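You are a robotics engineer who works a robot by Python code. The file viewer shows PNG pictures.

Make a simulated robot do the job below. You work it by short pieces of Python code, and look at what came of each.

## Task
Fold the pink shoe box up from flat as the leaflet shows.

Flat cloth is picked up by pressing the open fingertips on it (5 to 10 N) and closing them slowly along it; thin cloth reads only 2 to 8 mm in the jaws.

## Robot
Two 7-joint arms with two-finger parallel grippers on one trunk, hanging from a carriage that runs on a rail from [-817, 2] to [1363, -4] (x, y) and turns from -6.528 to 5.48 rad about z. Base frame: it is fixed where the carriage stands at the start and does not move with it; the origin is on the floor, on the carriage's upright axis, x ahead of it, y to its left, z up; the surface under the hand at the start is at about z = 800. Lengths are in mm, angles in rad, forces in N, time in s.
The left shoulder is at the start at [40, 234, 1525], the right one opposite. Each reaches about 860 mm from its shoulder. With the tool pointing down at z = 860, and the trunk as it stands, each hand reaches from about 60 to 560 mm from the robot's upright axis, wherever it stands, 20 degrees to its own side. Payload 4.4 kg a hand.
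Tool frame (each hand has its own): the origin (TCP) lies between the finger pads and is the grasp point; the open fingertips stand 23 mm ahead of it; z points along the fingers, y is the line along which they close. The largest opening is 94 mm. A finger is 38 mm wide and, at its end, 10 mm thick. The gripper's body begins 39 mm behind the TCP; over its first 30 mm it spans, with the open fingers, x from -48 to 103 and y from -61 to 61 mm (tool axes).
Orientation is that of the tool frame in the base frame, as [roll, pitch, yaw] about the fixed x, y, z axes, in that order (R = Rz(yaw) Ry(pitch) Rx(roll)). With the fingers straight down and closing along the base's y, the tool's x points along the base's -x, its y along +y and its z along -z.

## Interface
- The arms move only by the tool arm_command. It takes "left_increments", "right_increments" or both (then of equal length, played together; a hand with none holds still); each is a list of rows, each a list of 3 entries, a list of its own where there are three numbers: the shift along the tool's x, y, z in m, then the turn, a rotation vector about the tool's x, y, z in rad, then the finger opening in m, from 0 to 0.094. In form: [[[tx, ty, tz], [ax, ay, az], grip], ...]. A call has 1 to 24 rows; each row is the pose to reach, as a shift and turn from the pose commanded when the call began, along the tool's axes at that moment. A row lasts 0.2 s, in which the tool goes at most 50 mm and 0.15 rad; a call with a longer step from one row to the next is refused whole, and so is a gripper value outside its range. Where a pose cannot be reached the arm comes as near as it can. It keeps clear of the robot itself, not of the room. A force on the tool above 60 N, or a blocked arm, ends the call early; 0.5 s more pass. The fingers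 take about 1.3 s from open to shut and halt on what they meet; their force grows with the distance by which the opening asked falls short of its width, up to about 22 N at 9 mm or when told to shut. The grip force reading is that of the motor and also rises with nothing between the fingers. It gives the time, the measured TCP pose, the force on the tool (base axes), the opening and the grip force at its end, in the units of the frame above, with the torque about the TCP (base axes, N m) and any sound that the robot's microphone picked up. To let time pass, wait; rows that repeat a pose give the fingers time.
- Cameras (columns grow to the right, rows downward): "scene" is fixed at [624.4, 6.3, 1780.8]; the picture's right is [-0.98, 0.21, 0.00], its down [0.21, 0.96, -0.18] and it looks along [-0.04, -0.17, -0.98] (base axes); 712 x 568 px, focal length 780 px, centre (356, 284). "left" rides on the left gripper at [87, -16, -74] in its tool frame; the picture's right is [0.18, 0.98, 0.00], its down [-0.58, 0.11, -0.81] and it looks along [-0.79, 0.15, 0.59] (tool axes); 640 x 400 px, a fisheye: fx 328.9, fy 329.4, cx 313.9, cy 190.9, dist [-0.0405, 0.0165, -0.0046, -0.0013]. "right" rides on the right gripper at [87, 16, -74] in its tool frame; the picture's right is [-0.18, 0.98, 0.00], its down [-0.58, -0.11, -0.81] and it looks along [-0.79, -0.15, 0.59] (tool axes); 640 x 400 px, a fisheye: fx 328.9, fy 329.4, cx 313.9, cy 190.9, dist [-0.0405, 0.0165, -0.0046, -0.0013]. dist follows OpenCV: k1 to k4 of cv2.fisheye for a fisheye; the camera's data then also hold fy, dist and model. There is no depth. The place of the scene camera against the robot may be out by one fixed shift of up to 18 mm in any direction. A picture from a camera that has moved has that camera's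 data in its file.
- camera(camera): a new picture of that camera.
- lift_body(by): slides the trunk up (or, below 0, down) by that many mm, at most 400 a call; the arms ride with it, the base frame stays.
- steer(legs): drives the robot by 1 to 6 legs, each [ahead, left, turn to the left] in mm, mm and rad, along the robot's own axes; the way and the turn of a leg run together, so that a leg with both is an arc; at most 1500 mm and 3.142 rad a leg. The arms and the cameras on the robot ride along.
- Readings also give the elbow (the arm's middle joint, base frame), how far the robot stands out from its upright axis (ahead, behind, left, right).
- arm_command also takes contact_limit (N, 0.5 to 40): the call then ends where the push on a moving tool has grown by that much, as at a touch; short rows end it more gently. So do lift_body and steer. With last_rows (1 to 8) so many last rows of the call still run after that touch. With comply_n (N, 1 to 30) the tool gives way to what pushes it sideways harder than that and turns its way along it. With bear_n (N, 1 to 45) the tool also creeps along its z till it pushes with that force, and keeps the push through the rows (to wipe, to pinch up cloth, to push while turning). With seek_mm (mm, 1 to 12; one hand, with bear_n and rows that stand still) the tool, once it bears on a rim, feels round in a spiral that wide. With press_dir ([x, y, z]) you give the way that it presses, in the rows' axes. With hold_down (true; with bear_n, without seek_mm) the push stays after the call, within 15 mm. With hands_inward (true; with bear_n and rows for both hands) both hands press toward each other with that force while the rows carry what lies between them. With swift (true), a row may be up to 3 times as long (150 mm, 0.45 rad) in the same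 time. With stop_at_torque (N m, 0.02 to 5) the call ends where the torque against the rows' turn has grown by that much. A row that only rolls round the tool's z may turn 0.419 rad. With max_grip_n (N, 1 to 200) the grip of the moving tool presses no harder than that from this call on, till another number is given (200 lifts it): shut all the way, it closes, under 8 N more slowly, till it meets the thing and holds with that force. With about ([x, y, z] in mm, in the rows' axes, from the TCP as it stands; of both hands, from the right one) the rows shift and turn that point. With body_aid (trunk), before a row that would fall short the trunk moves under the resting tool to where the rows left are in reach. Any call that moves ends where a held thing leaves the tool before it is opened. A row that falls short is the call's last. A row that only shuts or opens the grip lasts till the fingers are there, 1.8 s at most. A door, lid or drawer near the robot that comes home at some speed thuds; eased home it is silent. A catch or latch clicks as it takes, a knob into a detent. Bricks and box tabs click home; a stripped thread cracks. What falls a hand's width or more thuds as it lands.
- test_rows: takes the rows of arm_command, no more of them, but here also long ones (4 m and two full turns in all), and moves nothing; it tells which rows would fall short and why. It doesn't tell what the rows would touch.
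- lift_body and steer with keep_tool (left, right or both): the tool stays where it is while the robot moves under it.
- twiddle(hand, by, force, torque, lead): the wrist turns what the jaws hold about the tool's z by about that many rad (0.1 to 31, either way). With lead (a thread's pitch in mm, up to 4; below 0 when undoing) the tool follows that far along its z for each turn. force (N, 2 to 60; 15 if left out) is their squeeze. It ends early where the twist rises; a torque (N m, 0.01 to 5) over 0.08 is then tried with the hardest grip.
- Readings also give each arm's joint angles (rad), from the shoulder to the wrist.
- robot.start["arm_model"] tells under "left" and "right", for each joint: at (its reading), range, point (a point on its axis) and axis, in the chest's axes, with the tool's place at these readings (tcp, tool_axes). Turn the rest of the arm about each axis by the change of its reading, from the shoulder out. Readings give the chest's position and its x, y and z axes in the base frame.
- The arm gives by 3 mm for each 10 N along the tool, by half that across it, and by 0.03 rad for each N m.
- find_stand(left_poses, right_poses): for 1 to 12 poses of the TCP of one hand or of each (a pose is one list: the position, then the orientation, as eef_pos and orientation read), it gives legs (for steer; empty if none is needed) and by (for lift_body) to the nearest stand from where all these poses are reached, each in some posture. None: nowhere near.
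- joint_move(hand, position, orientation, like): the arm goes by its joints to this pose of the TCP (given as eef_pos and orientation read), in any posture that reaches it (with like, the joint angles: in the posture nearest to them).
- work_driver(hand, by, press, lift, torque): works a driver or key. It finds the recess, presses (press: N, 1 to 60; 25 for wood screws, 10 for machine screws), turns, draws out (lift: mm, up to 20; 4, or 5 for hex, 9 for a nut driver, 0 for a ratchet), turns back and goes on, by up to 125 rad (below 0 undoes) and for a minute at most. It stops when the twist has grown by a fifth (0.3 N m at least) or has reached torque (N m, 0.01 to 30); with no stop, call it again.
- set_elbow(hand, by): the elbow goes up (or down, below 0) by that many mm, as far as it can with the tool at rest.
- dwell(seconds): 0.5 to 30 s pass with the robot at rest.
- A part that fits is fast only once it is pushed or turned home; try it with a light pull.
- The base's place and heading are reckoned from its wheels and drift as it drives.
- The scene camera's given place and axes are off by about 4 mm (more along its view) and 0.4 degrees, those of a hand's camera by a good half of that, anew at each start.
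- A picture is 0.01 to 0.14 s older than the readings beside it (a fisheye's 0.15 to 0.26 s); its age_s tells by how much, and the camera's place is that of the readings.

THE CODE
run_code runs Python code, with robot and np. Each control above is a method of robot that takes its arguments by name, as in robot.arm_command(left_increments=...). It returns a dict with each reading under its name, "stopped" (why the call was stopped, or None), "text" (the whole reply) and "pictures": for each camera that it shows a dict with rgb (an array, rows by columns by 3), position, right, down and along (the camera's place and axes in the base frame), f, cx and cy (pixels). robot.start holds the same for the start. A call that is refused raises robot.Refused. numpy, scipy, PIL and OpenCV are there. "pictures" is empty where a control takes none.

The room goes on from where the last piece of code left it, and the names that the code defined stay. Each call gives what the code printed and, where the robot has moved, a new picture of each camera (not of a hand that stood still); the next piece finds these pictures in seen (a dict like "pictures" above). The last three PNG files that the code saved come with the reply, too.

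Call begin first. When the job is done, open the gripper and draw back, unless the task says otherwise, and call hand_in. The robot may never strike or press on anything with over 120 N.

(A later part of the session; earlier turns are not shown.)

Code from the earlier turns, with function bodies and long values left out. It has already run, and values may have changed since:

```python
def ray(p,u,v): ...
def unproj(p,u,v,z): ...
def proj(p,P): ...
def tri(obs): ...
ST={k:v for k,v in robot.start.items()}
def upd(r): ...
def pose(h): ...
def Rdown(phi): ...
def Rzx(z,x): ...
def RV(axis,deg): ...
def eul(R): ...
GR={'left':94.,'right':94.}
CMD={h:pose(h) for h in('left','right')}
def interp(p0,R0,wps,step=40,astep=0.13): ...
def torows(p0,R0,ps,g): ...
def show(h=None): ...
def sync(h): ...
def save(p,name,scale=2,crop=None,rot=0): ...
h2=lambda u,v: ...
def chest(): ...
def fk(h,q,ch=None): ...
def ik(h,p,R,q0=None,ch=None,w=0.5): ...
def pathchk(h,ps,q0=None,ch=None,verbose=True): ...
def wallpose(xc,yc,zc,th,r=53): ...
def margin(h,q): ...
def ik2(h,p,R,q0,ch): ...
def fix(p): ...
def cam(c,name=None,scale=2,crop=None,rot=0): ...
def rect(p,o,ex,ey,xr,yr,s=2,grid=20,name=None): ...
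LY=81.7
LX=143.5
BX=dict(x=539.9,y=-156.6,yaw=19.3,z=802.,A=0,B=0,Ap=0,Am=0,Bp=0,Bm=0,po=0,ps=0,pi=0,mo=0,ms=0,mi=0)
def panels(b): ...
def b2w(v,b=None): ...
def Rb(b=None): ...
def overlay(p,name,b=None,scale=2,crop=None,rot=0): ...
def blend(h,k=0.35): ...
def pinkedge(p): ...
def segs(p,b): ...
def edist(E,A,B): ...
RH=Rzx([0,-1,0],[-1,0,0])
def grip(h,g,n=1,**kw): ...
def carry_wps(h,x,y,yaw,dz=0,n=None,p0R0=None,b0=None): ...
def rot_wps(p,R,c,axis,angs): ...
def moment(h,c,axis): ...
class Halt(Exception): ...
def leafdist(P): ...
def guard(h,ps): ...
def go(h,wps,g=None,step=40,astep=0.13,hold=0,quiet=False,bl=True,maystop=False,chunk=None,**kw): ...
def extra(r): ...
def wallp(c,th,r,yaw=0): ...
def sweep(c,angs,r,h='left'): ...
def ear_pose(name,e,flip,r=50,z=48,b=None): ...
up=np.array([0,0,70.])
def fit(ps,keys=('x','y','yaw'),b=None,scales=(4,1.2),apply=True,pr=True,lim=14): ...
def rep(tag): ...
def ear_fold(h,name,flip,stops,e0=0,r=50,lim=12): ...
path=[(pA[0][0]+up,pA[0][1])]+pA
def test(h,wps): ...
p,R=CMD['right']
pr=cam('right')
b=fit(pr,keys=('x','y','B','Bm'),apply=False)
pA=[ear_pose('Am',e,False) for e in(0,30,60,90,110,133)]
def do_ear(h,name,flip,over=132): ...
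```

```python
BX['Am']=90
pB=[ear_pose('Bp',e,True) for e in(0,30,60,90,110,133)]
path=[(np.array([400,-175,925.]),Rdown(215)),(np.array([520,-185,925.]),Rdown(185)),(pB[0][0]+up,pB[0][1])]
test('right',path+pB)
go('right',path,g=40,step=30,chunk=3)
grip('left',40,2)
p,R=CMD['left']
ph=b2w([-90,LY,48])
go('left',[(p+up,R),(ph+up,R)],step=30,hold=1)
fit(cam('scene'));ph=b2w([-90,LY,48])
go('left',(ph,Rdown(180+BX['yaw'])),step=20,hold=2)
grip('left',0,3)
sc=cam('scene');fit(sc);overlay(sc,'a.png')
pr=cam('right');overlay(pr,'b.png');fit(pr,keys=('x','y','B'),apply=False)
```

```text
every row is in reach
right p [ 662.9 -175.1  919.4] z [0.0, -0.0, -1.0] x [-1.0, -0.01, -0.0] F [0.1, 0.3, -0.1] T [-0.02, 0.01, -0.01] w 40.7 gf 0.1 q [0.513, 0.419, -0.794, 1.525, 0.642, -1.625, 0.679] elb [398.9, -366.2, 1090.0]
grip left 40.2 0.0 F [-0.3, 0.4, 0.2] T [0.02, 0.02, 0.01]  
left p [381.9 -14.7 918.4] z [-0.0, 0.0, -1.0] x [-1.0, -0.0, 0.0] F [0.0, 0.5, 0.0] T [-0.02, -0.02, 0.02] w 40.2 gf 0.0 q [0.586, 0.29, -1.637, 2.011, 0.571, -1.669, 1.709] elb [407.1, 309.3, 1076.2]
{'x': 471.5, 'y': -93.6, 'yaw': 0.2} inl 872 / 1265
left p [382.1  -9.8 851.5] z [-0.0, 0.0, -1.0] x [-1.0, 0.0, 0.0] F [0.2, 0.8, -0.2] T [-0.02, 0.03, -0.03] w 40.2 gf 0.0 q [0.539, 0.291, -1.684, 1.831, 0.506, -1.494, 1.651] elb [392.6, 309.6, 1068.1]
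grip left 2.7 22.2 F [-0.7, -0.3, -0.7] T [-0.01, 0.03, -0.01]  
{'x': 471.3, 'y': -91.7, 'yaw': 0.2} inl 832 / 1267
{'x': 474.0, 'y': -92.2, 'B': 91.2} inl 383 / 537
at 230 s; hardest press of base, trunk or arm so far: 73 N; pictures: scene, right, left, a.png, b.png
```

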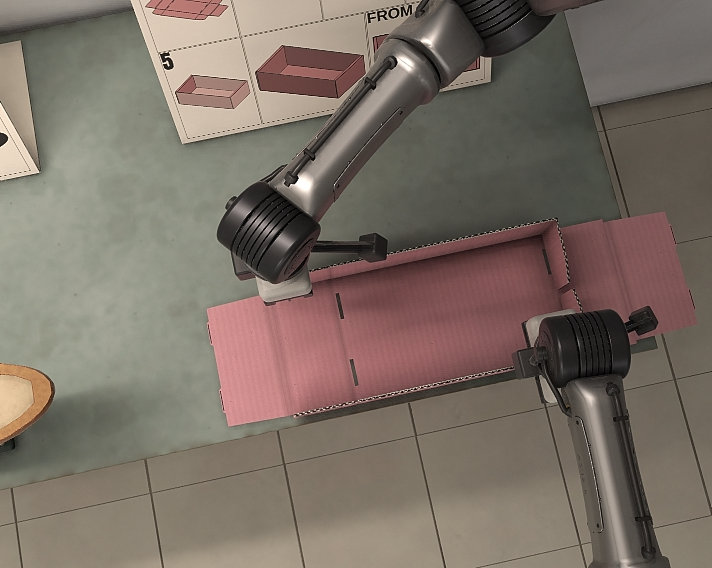

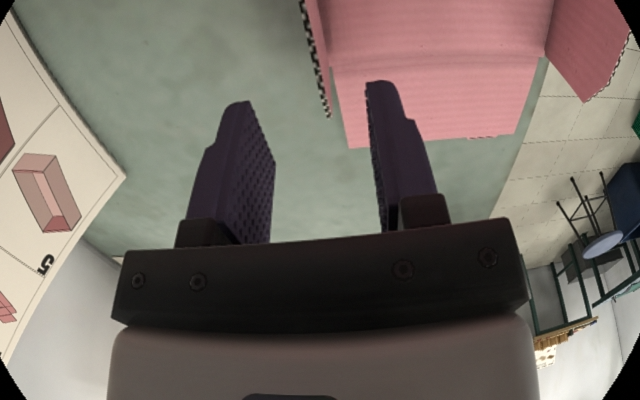

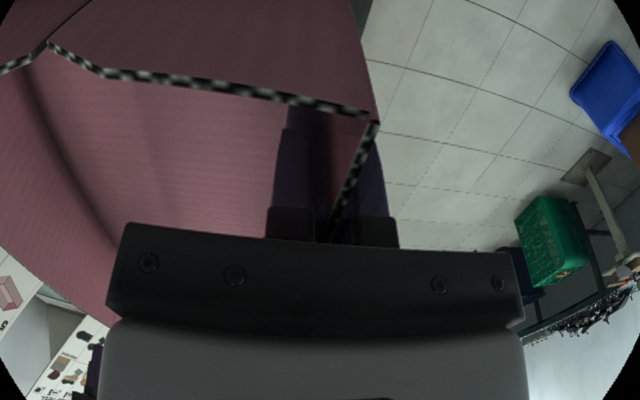

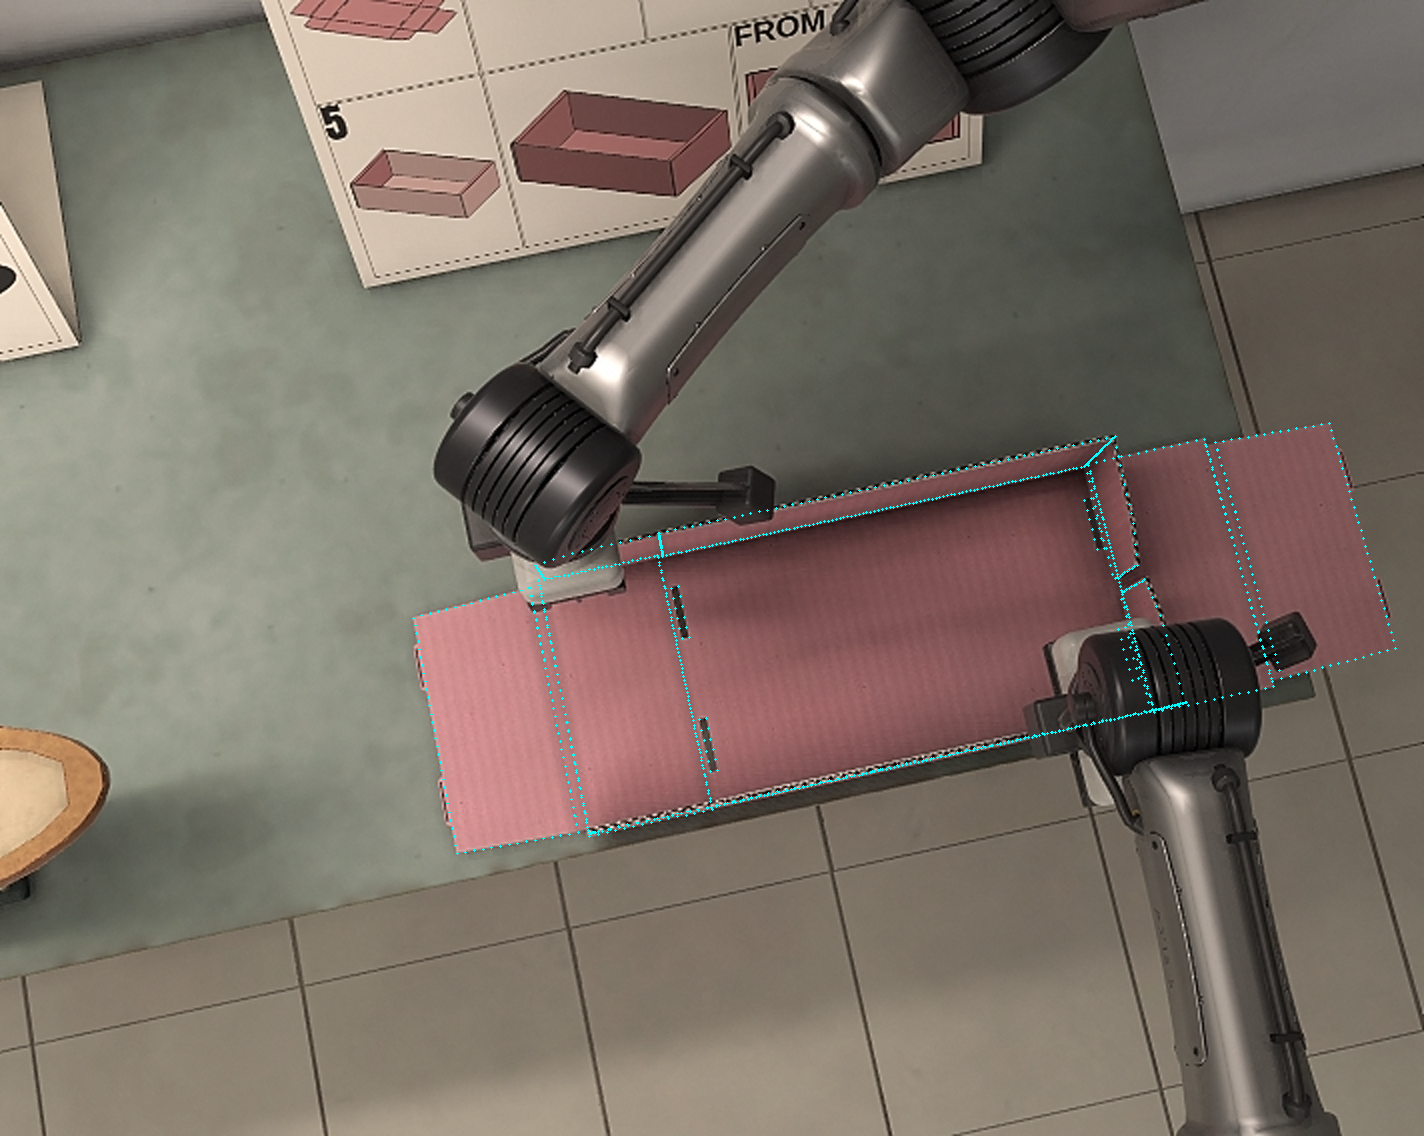

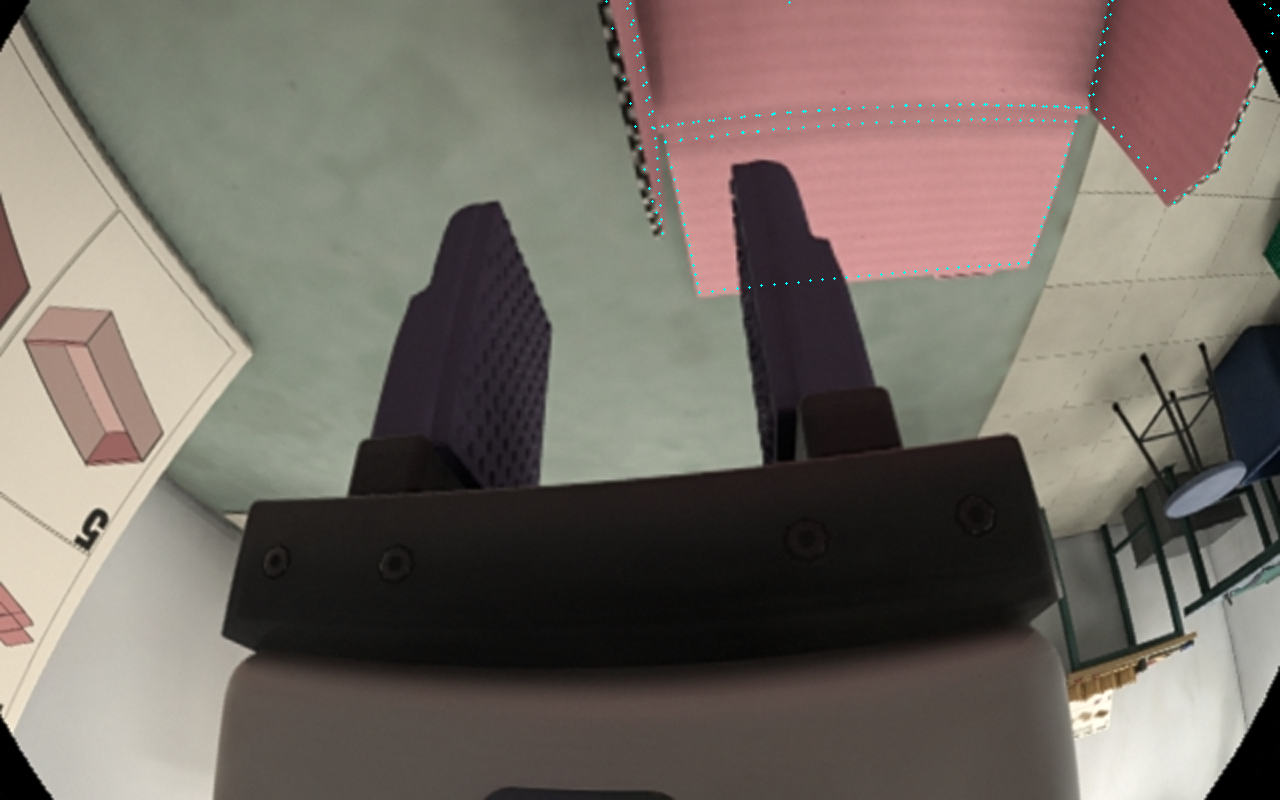

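```python
BX['x']+=0.7
pB=[ear_pose('Bp',e,True) for e in(0,30,60,90,110,133)]
o=pathchk('right',pB);print([round(leafdist(fk('right',q)[2][3])) for q,e in o])
do_ear('right','Bp',True)
```

```text
[ 663. -172.  850.] [0.49, 0.36, -0.83, 1.32, 0.59, -1.45, 0.62] err 0.0 elb [ 393. -345. 1077.]
[ 656. -147.  850.] [0.54, 0.37, -0.97, 1.33, 0.65, -1.42, 0.2] err 0.0 elb [ 407. -346. 1086.]
[ 638. -129.  850.] [0.58, 0.39, -1.1, 1.39, 0.7, -1.39, -0.2] err 0.0 elb [ 414. -353. 1094.]
[ 613. -123.  850.] [0.62, 0.44, -1.24, 1.47, 0.74, -1.36, -0.6] err 0.0 elb [ 418. -369. 1104.]
[ 595. -126.  850.] [0.65, 0.48, -1.32, 1.53, 0.77, -1.33, -0.88] err 0.0 elb [ 420. -383. 1113.]
[ 579. -136.  850.] [0.68, 0.54, -1.42, 1.59, 0.79, -1.28, -1.21] err 0.0 elb [ 423. -400. 1126.]
[173, 177, 174, 165, 157, 148]
right p [ 664.2 -173.4  848.5] z [-0.0, -0.0, -1.0] x [-1.0, 0.0, 0.0] F [0.8, -0.6, 0.1] T [-0.01, -0.02, -0.03] w 40.7 gf 0.1 q [0.489, 0.353, -0.82, 1.304, 0.593, -1.45, 0.614] elb [393.7, -343.1, 1080.4]
grip right 2.5 21.3 F [-0.4, 0.9, 0.6] T [-0.03, 0.05, -0.01]  
45 R [ 648.3 -136.3  849.7] [-1.1, 1.6, -0.5] [0.07, 0.01, -0.18] L [382.  -10.1 851.6] [1.9, -0.9, -0.2] [-0.06, 0.05, -0.01] elb [407.5, -348.3, 1092.4]
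90 R [ 612.1 -120.7  850.1] [-4.7, 3.7, -0.6] [0.19, -0.16, -0.32] L [381.4 -10.8 852.1] [4.8, -3.4, -0.9] [-0.2, 0.03, 0.03] elb [417.0, -367.1, 1104.1]
115 R [ 590.8 -124.6  850. ] [-5.5, 3.9, 1.9] [0.16, -0.14, -0.22] L [381.9 -10.9 852.1] [5.6, -4.0, 0.1] [-0.18, 0.2, 0.03] elb [417.7, -384.2, 1115.8]
132 R [ 578.  -133.   849.3] [-6.6, 3.5, -0.4] [0.22, -0.15, -0.15] L [383.5 -10.2 851. ] [6.1, -4.1, -0.6] [-0.27, 0.15, 0.09] elb [423.2, -401.6, 1124.8]
90 R [ 611.4 -122.3  850.8] [-5.5, 4.4, -0.4] [0.26, -0.17, -0.28] L [382.7 -10.4 851.1] [5.6, -3.6, -0.1] [-0.22, 0.11, -0.03] elb [414.7, -368.8, 1100.0]
grip right 23.4 0.1 F [-0.2, 0.3, 0.4] T [0.01, -0.02, 0.02]  
right p [ 613.  -123.7  920.6] z [-0.0, -0.0, -1.0] x [0.0, -1.0, 0.0] F [-0.4, 0.3, -0.1] T [0.02, 0.02, 0.02] w 23.4 gf 0.2 q [0.667, 0.497, -1.185, 1.663, 0.798, -1.524, -0.548] elb [428.2, -386.9, 1122.0]
{'x': 472.5, 'y': -90.1, 'B': 94.1, 'Bp': 90.2} inl 559 / 1071
at 249 s; hardest press of base, trunk or arm so far: 73 N; pictures: scene, right, a.png
```

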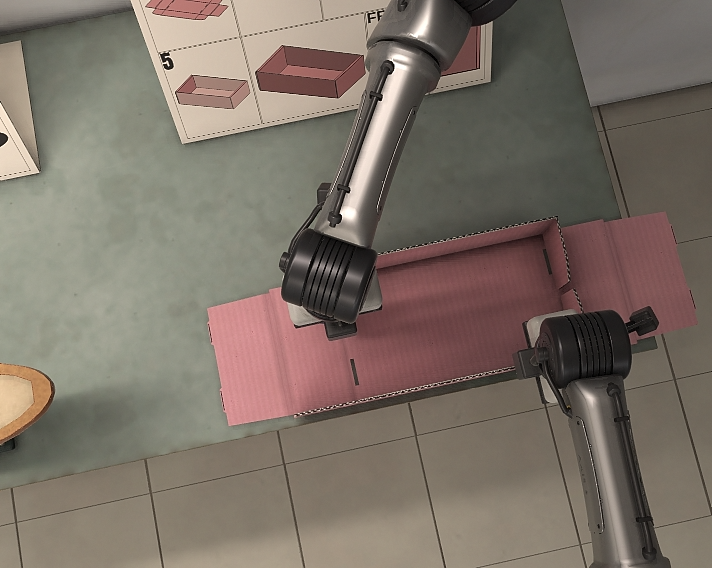

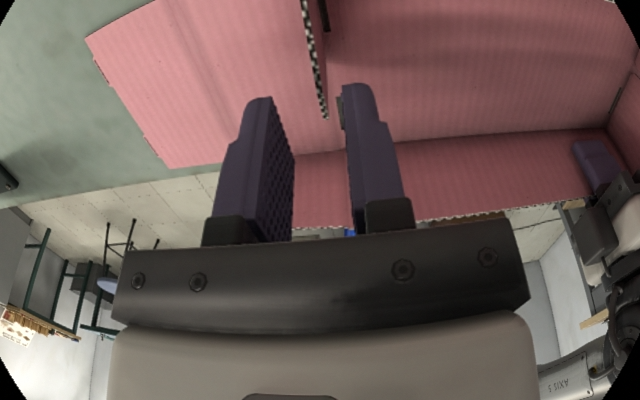

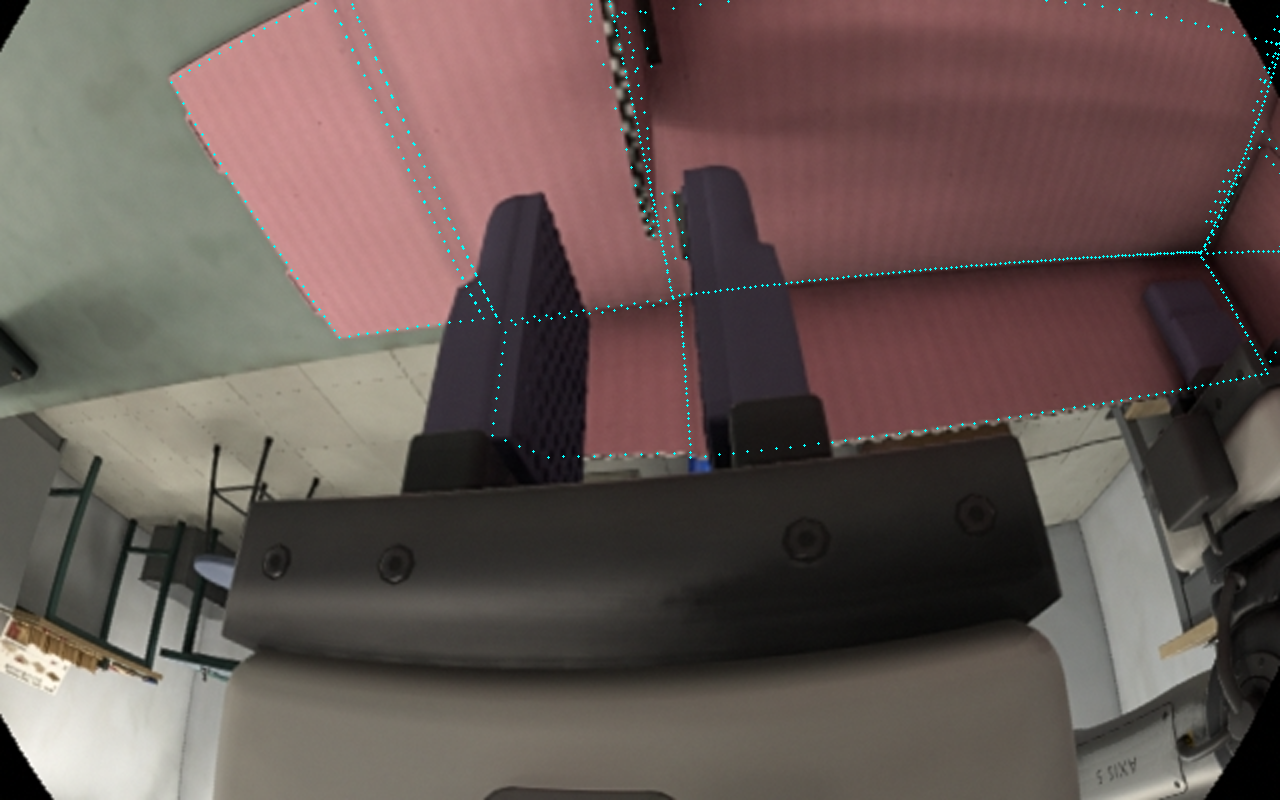

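```python
fit(cam('scene'))
pA=[ear_pose('Ap',e,False) for e in(0,30,60,90,110,133)]
r=test('right',[(pA[0][0]+up,pA[0][1])]+pA)
if 'every row' in r['text']: do_ear('right','Ap',False)
```

```text
{'x': 470.7, 'y': -92.2, 'yaw': 0.1} inl 813 / 1192
every row is in reach
right p [660.7 -11.5 849.3] z [0.0, -0.01, -1.0] x [1.0, 0.0, 0.0] F [-1.5, -0.7, -1.1] T [0.02, 0.0, 0.01] w 40.6 gf 0.0 q [0.857, 0.143, -1.518, 1.101, 0.937, -1.225, -2.091] elb [492.2, -257.6, 1142.2]
grip right 2.3 22.1 F [0.6, -0.2, 0.2] T [0.08, 0.02, 0.03]  
45 R [646.8 -42.8 848.6] [-3.6, -0.6, 0.1] [0.05, 0.02, 0.2] L [379.6  -9.7 851.6] [3.7, 1.1, 0.1] [-0.02, 0.02, 0.09] elb [465.6, -293.1, 1121.2]
90 R [610.6 -58.6 848.9] [-0.2, -0.6, -0.6] [0.07, -0.02, 0.04] L [379.2  -9.7 851.6] [-0.3, 1.5, 0.0] [-0.06, 0.09, 0.1] elb [423.6, -315.2, 1091.9]
115 R [590.7 -55.  849.1] [-1.5, -0.3, 0.6] [0.01, -0.05, 0.12] L [379.4  -9.7 851.6] [1.8, 0.8, 0.6] [-0.06, -0.08, 0.0] elb [404.9, -314.9, 1074.6]
132 R [577.9 -46.6 849.3] [-2.7, 0.0, 2.7] [-0.02, 0.06, 0.15] L [380.   -9.8 851.6] [1.8, -0.7, 0.2] [0.01, 0.08, 0.02] elb [380.4, -304.1, 1061.3]
90 R [611.2 -57.7 847.9] [-1.1, 0.1, 0.4] [-0.03, 0.01, 0.08] L [379.4  -9.7 851.7] [0.4, 0.7, 0.6] [-0.06, -0.01, 0.08] elb [424.3, -319.4, 1090.5]
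grip right 23.6 0.2 F [0.7, -0.1, -0.9] T [-0.01, 0.0, 0.02]  
right p [611.8 -59.9 922.7] z [0.0, 0.0, -1.0] x [0.0, -1.0, -0.0] F [0.8, -0.2, -0.6] T [0.0, -0.02, -0.02] w 23.6 gf 0.0 q [0.67, 0.353, -1.194, 1.597, 0.742, -1.566, -0.496] elb [441.0, -338.1, 1107.0]
{'x': 476.8, 'y': -87.1, 'A': 88.8, 'Ap': 91.8} inl 518 / 835
at 270 s; hardest press of base, trunk or arm so far: 73 N; pictures: scene, right, a.png
```

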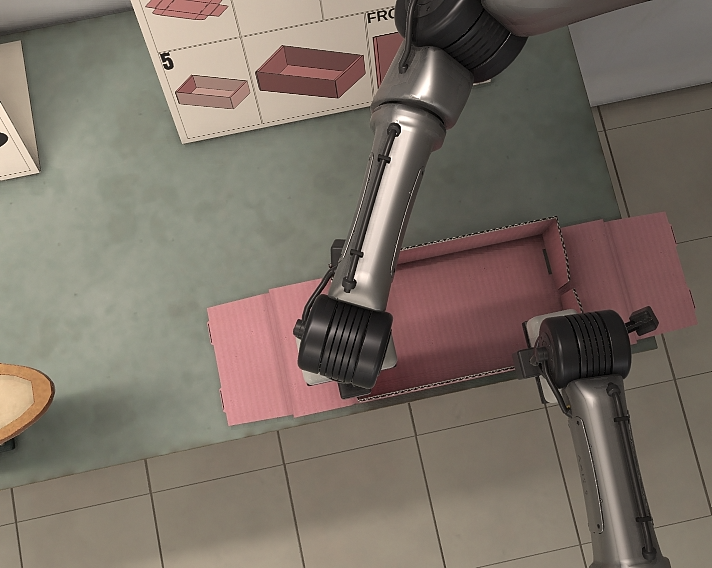

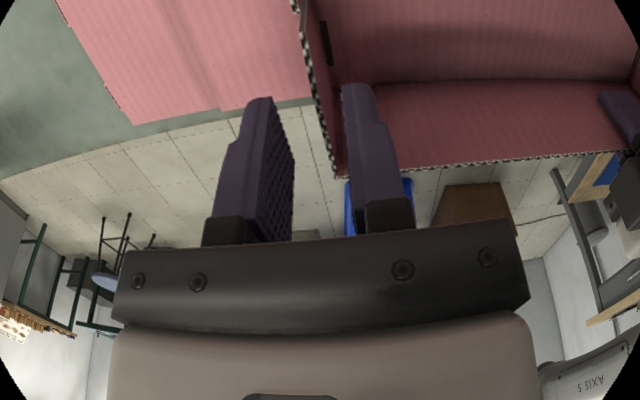

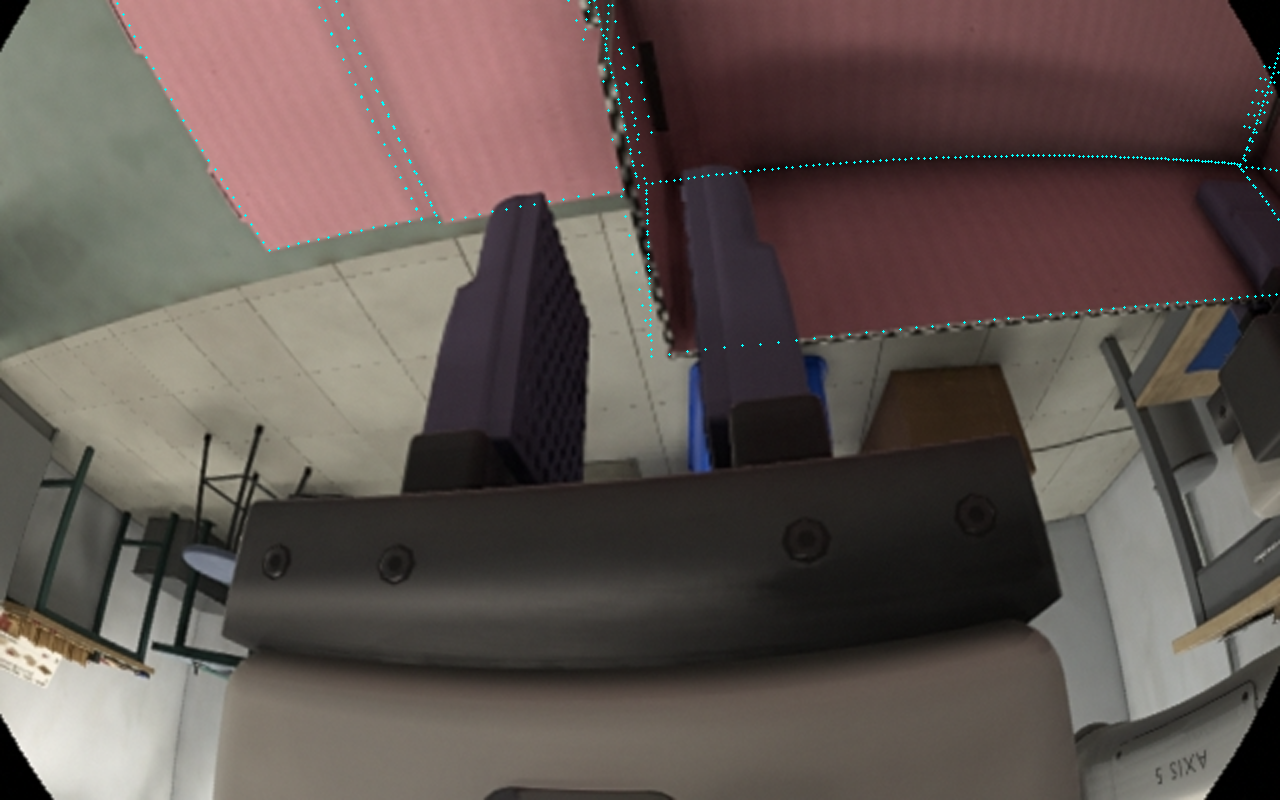

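```python
BX.update(Ap=91,Bp=90)
ph=b2w([70,-LY,48])
go('right',[(np.array([580,-130,922.]),Rdown(225)),(ph+up,Rdown(180))],g=40,step=30,chunk=4,hold=1)
sc=cam('scene');fit(sc);ph=b2w([70,-LY,48])
go('right',(ph,Rdown(180+BX['yaw'])),step=20,hold=2)
grip('left',40,2)
grip('right',0,3)
p,R=CMD['left']
go('left',[(p+up,R),(np.array([400,140,920.]),R),(np.array([430,140,860.]),RH)],step=30,g=40)
sc=cam('scene');fit(sc);overlay(sc,'a.png')
```

```text
right p [ 541.2 -174.2  918.9] z [-0.0, -0.0, -1.0] x [-1.0, 0.0, 0.0] F [-0.1, 0.2, -0.4] T [0.02, 0.01, 0.03] w 40.6 gf 0.1 q [0.248, 0.524, -0.764, 1.913, 0.553, -1.707, 0.833] elb [308.6, -405.3, 1067.6]
{'x': 470.5, 'y': -92.3, 'yaw': 0.1} inl 886 / 1276
right p [ 539.3 -171.3  851.2] z [-0.0, -0.0, -1.0] x [-1.0, -0.0, 0.0] F [-0.7, 0.8, 0.3] T [0.0, 0.0, -0.01] w 40.6 gf 0.0 q [0.215, 0.482, -0.805, 1.719, 0.489, -1.527, 0.773] elb [298.9, -389.1, 1053.6]
grip left 40.5 0.1 F [-0.4, 0.1, -0.2] T [0.0, -0.02, 0.01]  
grip right 2.4 21.9 F [0.4, 0.5, -0.8] T [-0.04, -0.01, 0.0]  
left p [429.1 141.1 859.2] z [-0.0, -1.0, 0.0] x [-1.0, 0.0, -0.0] F [0.2, -0.2, -1.1] T [0.0, 0.07, -0.03] w 40.5 gf 0.1 q [0.009, 0.663, -0.888, 1.408, 2.531, -1.045, -0.759] elb [227.9, 443.4, 1071.8]
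{'x': 470.1, 'y': -92.8, 'yaw': 0.2} inl 874 / 1285
at 284 s; hardest press of base, trunk or arm so far: 73 N; pictures: scene, right, left, a.png
```

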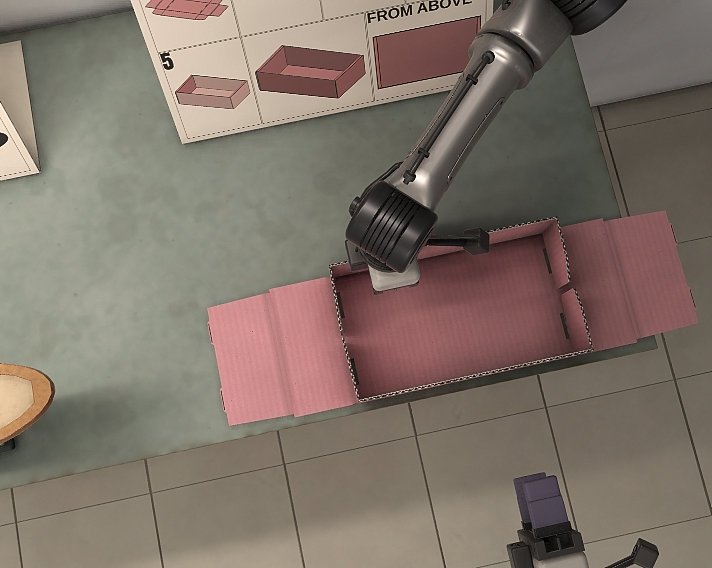

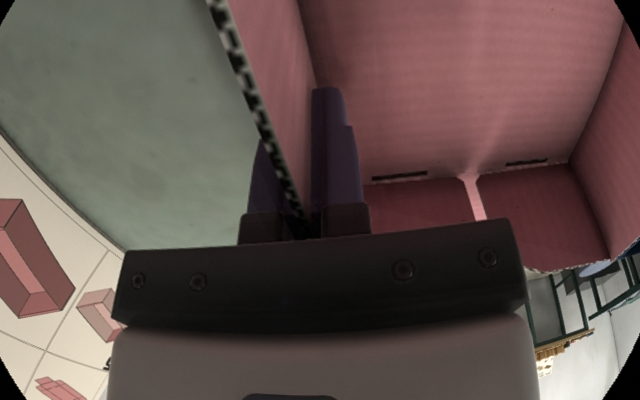

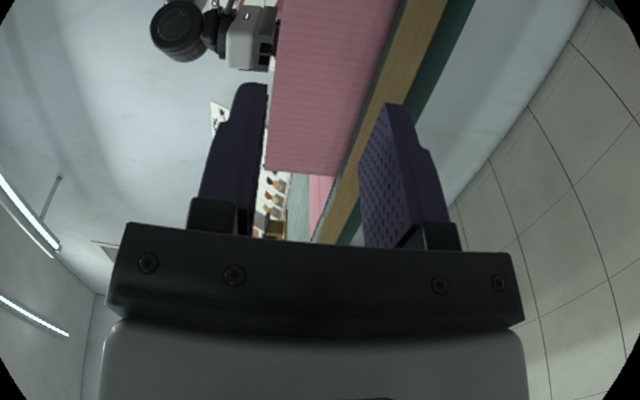

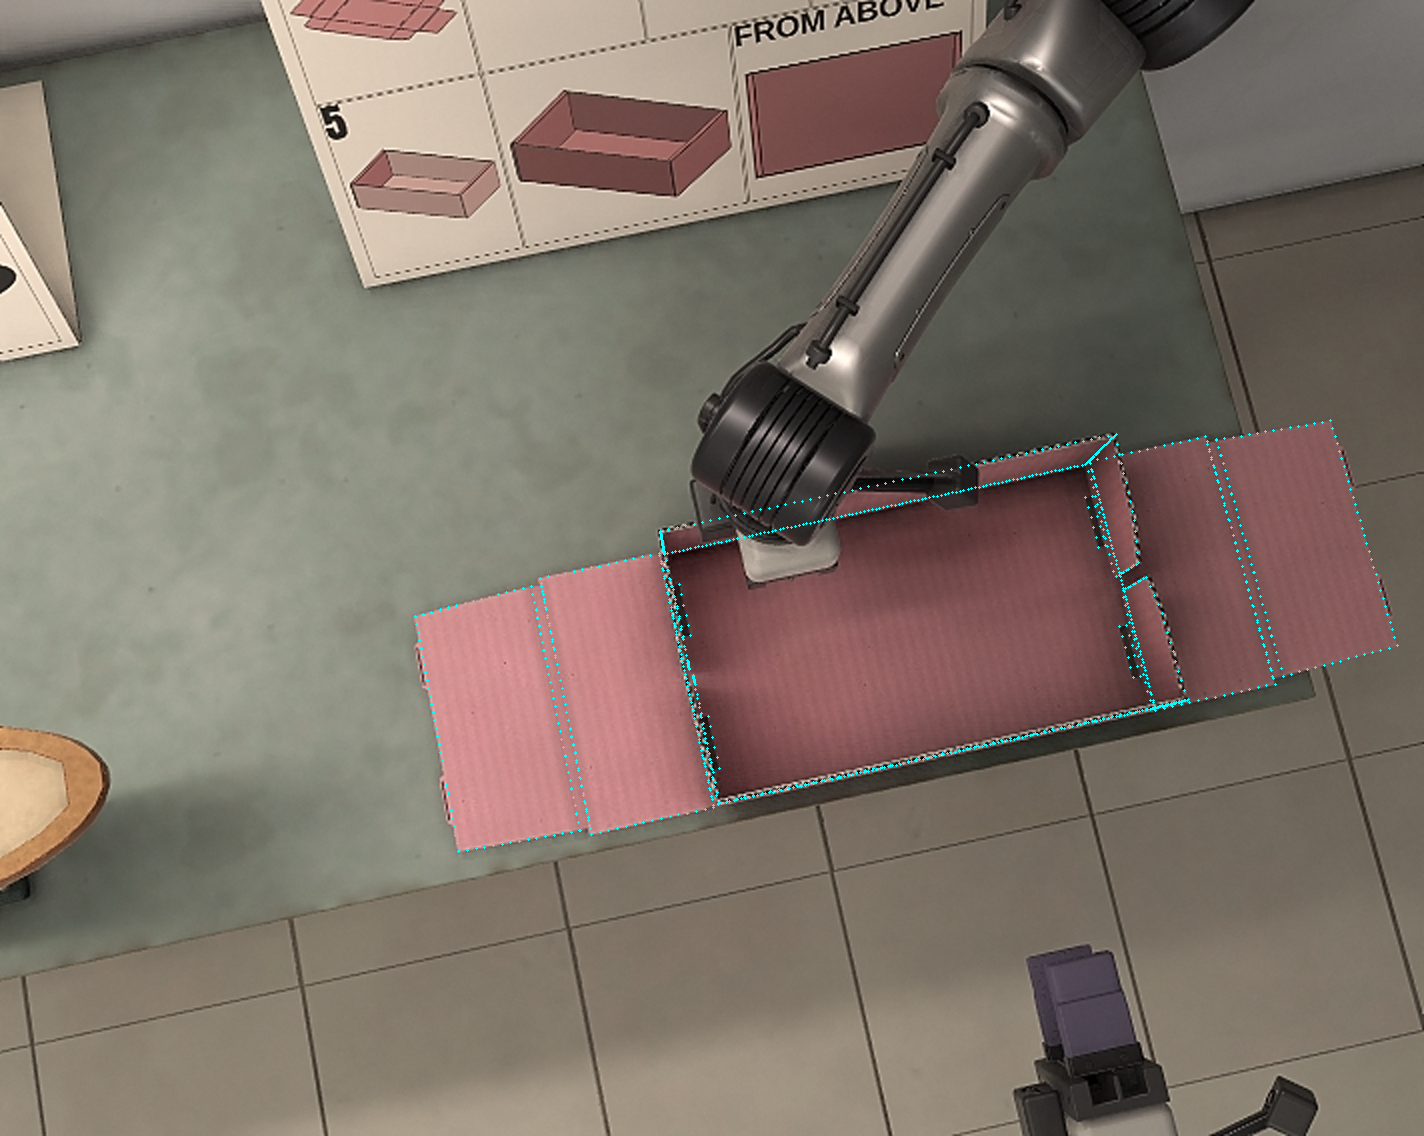

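```python
go('right',carry_wps('right',415,-45,0,dz=0.5),step=10,bl=False,hold=1)
BX.update(x=415,y=-45,yaw=0)
fit(cam('scene'))
grip('right',40,2)
p,R=CMD['right']
ph=b2w([45,LY,48])
go('right',[(p+up,R),(ph+up,R)],step=30,chunk=4,hold=1)
r=upd(robot.lift_body(by=-55,keep_tool='both'));print(r['stopped'],extra(r));sync('left');sync('right');show()
sc=cam('scene');fit(sc);overlay(sc,'a.png')
```

```text
right p [ 484.9 -125.   849.6] z [0.0, -0.01, -1.0] x [-1.0, -0.0, -0.0] F [0.3, 0.8, -0.2] T [0.0, -0.09, 0.02] w 2.4 gf 22.1 q [0.129, 0.435, -0.866, 1.831, 0.377, -1.58, 0.887] elb [271.7, -369.3, 1040.2]
{'x': 416.8, 'y': -44.5, 'yaw': 0.2} inl 785 / 880
grip right 40.7 0.0 F [-0.2, -1.1, -0.7] T [0.02, 0.03, -0.01]  
right p [463.   39.4 920.5] z [0.0, -0.0, -1.0] x [-1.0, -0.0, 0.0] F [0.5, -0.1, 0.6] T [0.0, 0.02, 0.0] w 40.7 gf 0.0 q [0.229, 0.093, -1.033, 1.82, 0.253, -1.855, 1.086] elb [306.5, -243.0, 1022.7]
None 
left p [428.7 138.6 859.3] z [-0.0, -1.0, -0.0] x [-1.0, 0.0, 0.0] F [0.1, 0.1, 1.0] T [-0.03, 0.0, -0.01] w 40.5 gf 0.2 q [-0.01, 0.77, -0.881, 1.639, 2.532, -0.927, -0.663] elb [225.8, 474.6, 1043.7]
right p [463.1  39.5 921. ] z [0.0, -0.0, -1.0] x [-1.0, -0.0, 0.0] F [-1.1, 0.2, -0.4] T [-0.03, 0.02, 0.0] w 40.7 gf 0.0 q [0.276, 0.073, -1.023, 1.944, 0.304, -2.014, 1.131] elb [324.9, -236.1, 970.4]
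{'x': 417.2, 'y': -45.0, 'yaw': 0.3} inl 750 / 843
at 292 s; hardest press of base, trunk or arm so far: 73 N; pictures: scene, right, a.png
```

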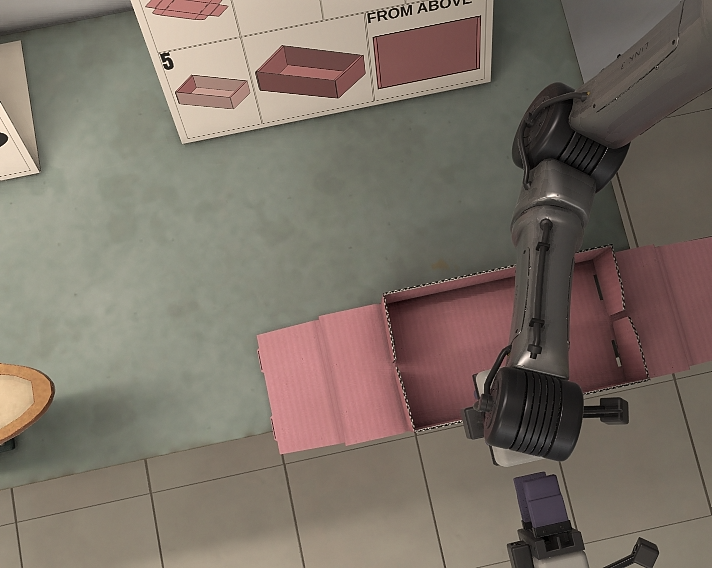

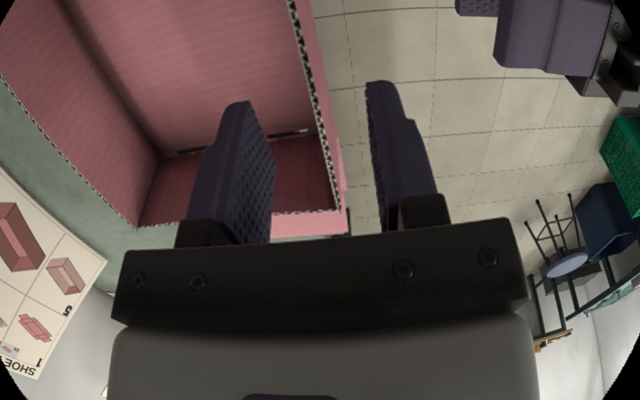

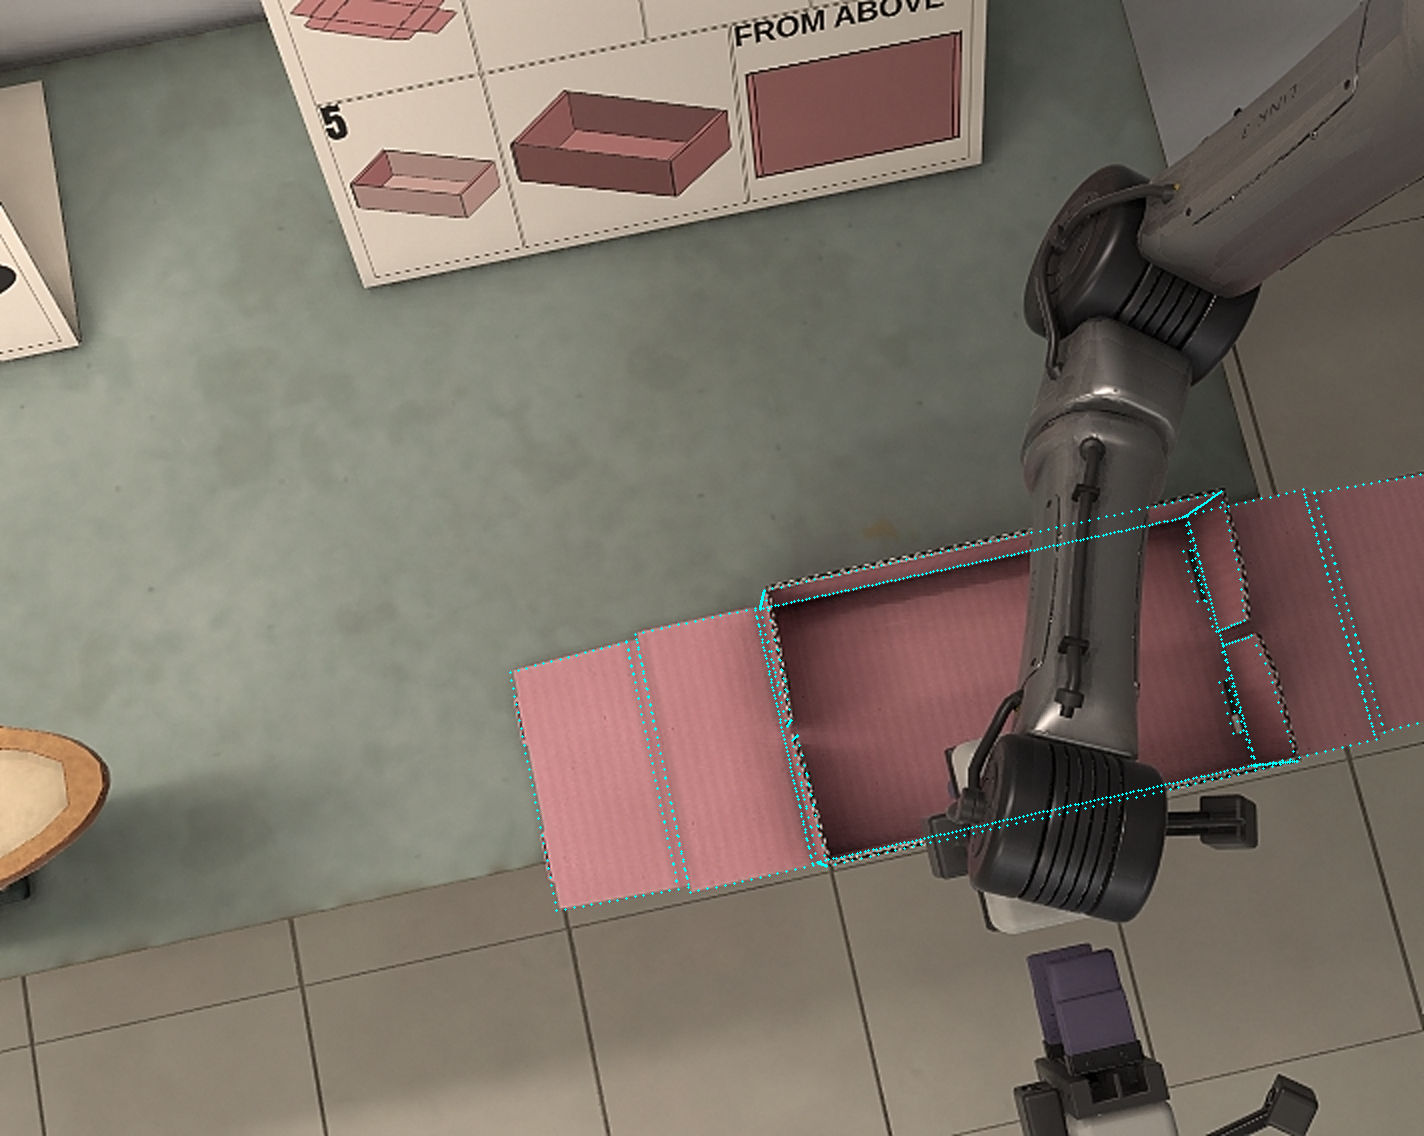

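```python
def paddle(sx,th,r=56,off=18,yb=None):
    t=np.radians(th);u=np.array([sx*np.cos(t),0,np.sin(t)]);n=np.array([sx*np.sin(t),0,-np.cos(t)])
    P=b2w(np.array([sx*LX,0,-0.5])+u*r+n*off);P[1]=32 if yb is None else yb
    return P,Rzx([0,-1,0],Rb()@(u*(-sx)))
pp=[paddle(-1,0,off=28,yb=110),paddle(-1,0,off=28)]+[paddle(-1,t) for t in(0,30,60,90)]
test('left',pp);o=pathchk('left',pp)
r=upd(robot.set_elbow(hand='right',by=45));print(r['stopped'],extra(r));sync('right');show('right')
```

```text
every row is in reach
[218. 110. 774.] [-0.38, 0.65, -0.91, 1.5, 2.49, -0.95, -1.1] err 0.0 elb [ 107.  441. 1031.]
[218.  32. 774.] [-0.34, 0.52, -0.98, 1.49, 2.42, -0.82, -1.05] err 0.0 elb [ 109.  398. 1005.]
[218.  32. 784.] [-0.35, 0.54, -0.98, 1.54, 2.42, -0.8, -1.03] err 0.0 elb [ 108.  405. 1008.]
[216.  32. 814.] [-0.28, 0.63, -1.12, 1.67, 2.55, -0.67, -0.57] err 0.0 elb [ 129.  433. 1019.]
[230.  32. 841.] [-0.17, 0.71, -1.27, 1.78, 2.71, -0.56, -0.12] err 0.0 elb [ 165.  455. 1027.]
[256.  32. 858.] [-0.05, 0.74, -1.35, 1.84, 2.81, -0.51, 0.38] err 0.0 elb [ 196.  464. 1032.]
None 
right p [461.4  37.3 921.5] z [-0.0, -0.01, -1.0] x [-1.0, -0.0, 0.0] F [0.4, 0.2, 0.7] T [-0.02, -0.03, 0.0] w 40.7 gf 0.1 q [0.552, 0.194, -1.309, 1.943, 0.611, -1.861, 1.456] elb [407.2, -277.6, 1015.3]
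at 294 s; hardest press of base, trunk or arm so far: 73 N; pictures: scene
```

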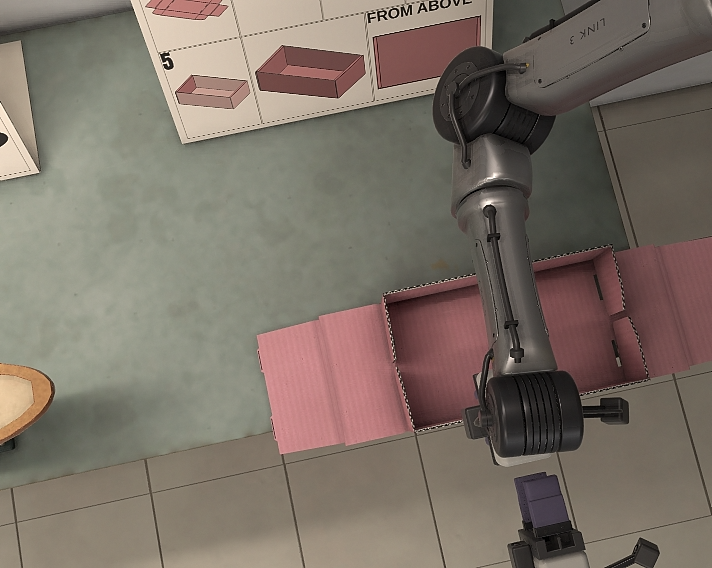

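```python
go('left',pp[0],g=0,step=30,hold=3)
ph=b2w([45,LY,48])
go('right',(ph,Rdown(180+BX['yaw'])),step=20,hold=2)
grip('right',0,3)
fit(cam('scene'))
go('left',paddle(-1,0,off=28,yb=70),step=15,hold=1,quiet=True)
go('left',paddle(-1,0,off=28),step=8,contact_limit=4)
pl=cam('left');overlay(pl,'a.png')
```

```text
left p [215.2 113.8 770.3] z [-0.0, -1.0, -0.0] x [-1.0, 0.0, 0.0] F [0.4, -0.7, -0.4] T [-0.01, 0.01, 0.01] w 0.0 gf 15.2 q [-0.394, 0.639, -0.885, 1.478, 2.478, -0.972, -1.096] elb [103.9, 440.1, 1027.2]
right p [463.1  39.1 851.3] z [-0.0, 0.0, -1.0] x [-1.0, -0.0, 0.0] F [-0.6, -0.5, 0.5] T [-0.03, 0.02, -0.01] w 40.7 gf 0.1 q [0.492, 0.202, -1.353, 1.782, 0.531, -1.679, 1.386] elb [386.3, -284.4, 1000.4]
grip right 2.5 22.0 F [-0.1, -0.4, 0.0] T [-0.04, 0.03, 0.04]  
{'x': 415.5, 'y': -43.7, 'yaw': 0.3} inl 778 / 852
left p [216.3  31.2 773.9] z [0.01, -1.0, -0.0] x [-1.0, -0.01, -0.0] F [0.2, -0.2, -0.2] T [0.02, -0.01, 0.02] w 0.0 gf 14.9 q [-0.361, 0.511, -0.955, 1.492, 2.402, -0.833, -1.045] elb [104.2, 397.1, 1005.2]
at 302 s; hardest press of base, trunk or arm so far: 73 N; pictures: scene, right, left, a.png
```

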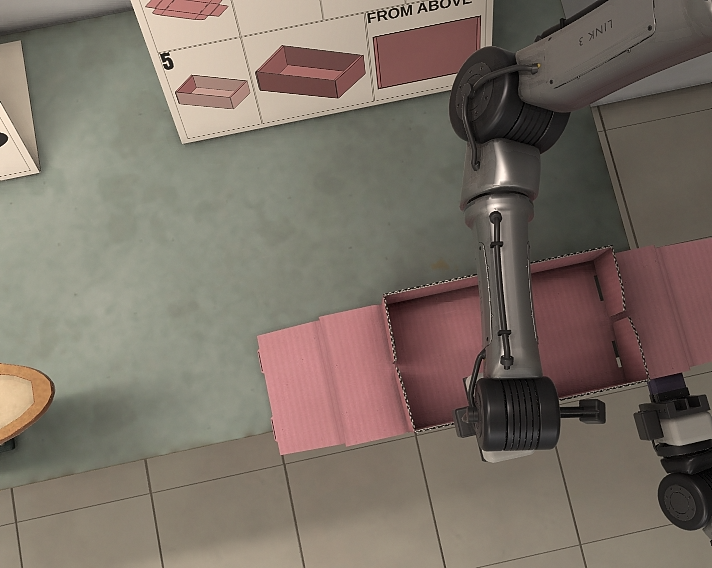

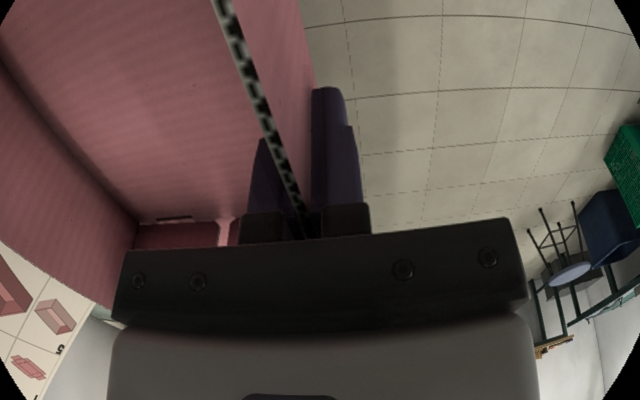

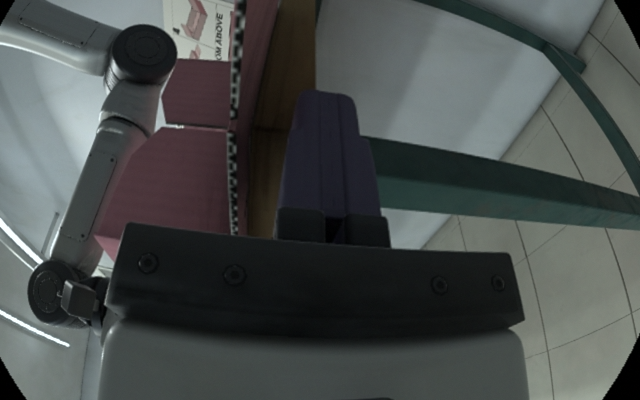

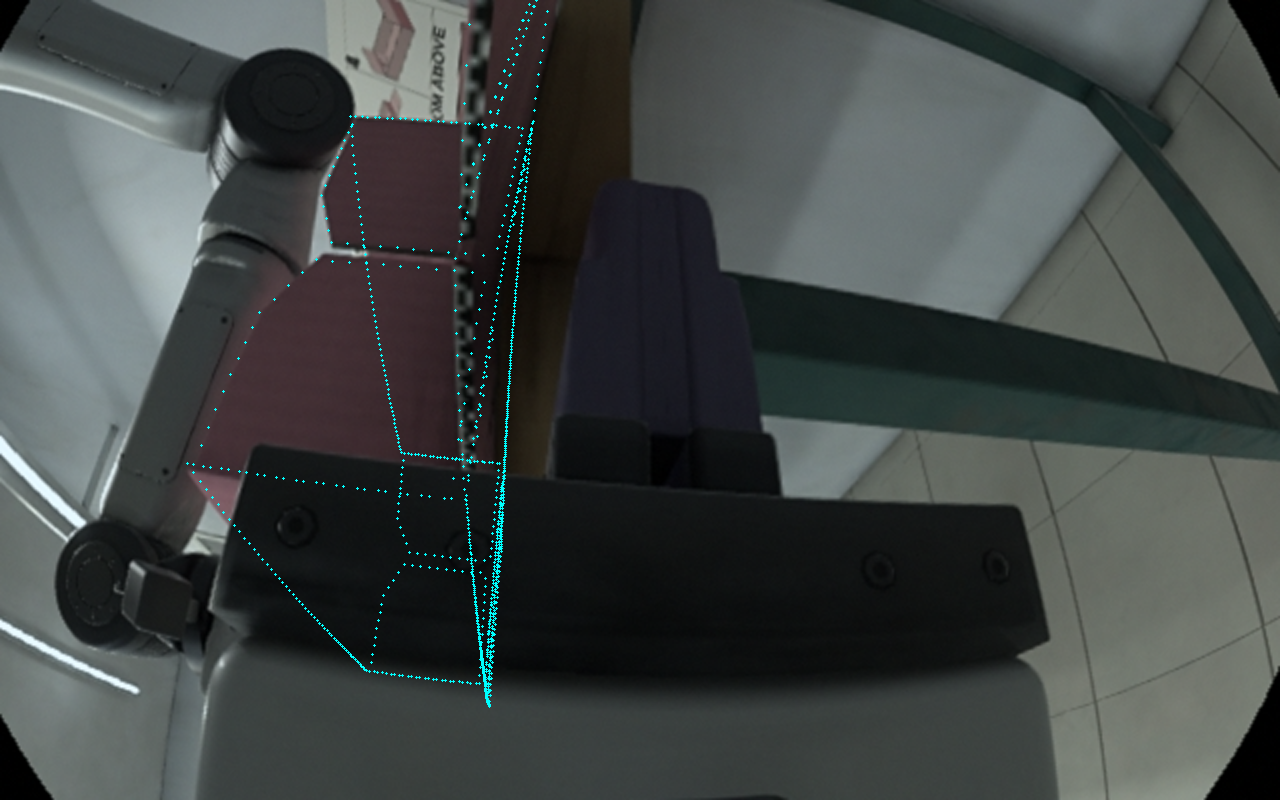

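```python
def pad_sweep(sx,stops,e0,lim=8,**kw):
    e=e0
    for s in stops:
        n=int(max(1,np.ceil(abs(s-e)/4)))
        go('left',[paddle(sx,a,**kw) for a in np.linspace(e,s,n+1)[1:]],astep=0.08,step=6,bl=False,hold=2,quiet=True)
        e=s;rep(s)
        if np.linalg.norm(ST['left_ft_force'])>lim: raise Halt('force')
go('left',paddle(-1,0,off=17),step=5,quiet=True)
pad_sweep(-1,(15,35,60),0,off=17)
BX.update(mo=60)
sc=cam('scene');pl=cam('left');pr=cam('right')
overlay(pl,'a.png');overlay(sc,'b.png',scale=3,crop=(380,200,712,480))
```

```text
15 R [463.6  38.5 852.5] [0.2, -0.6, 1.7] [-0.05, 0.21, 0.08] L [213.5  31.3 799.9] [-0.6, 0.3, -0.7] [-0.02, -0.06, -0.01] elb [386.1, -278.9, 1005.0]
35 R [462.4  38.9 850.7] [1.6, -0.1, 2.0] [-0.05, 0.26, 0.02] L [216.6  31.3 819.2] [-1.8, 0.9, -1.1] [-0.02, -0.03, 0.0] elb [386.3, -281.4, 1001.5]
60 R [462.5  38.8 850.6] [1.2, 1.0, 1.4] [-0.05, 0.2, 0.01] L [228.5  31.9 841.4] [-0.8, 0.7, -1.2] [0.01, 0.01, -0.02] elb [389.7, -280.1, 1006.3]
at 308 s; hardest press of base, trunk or arm so far: 73 N; pictures: scene, left, a.png, b.png
```

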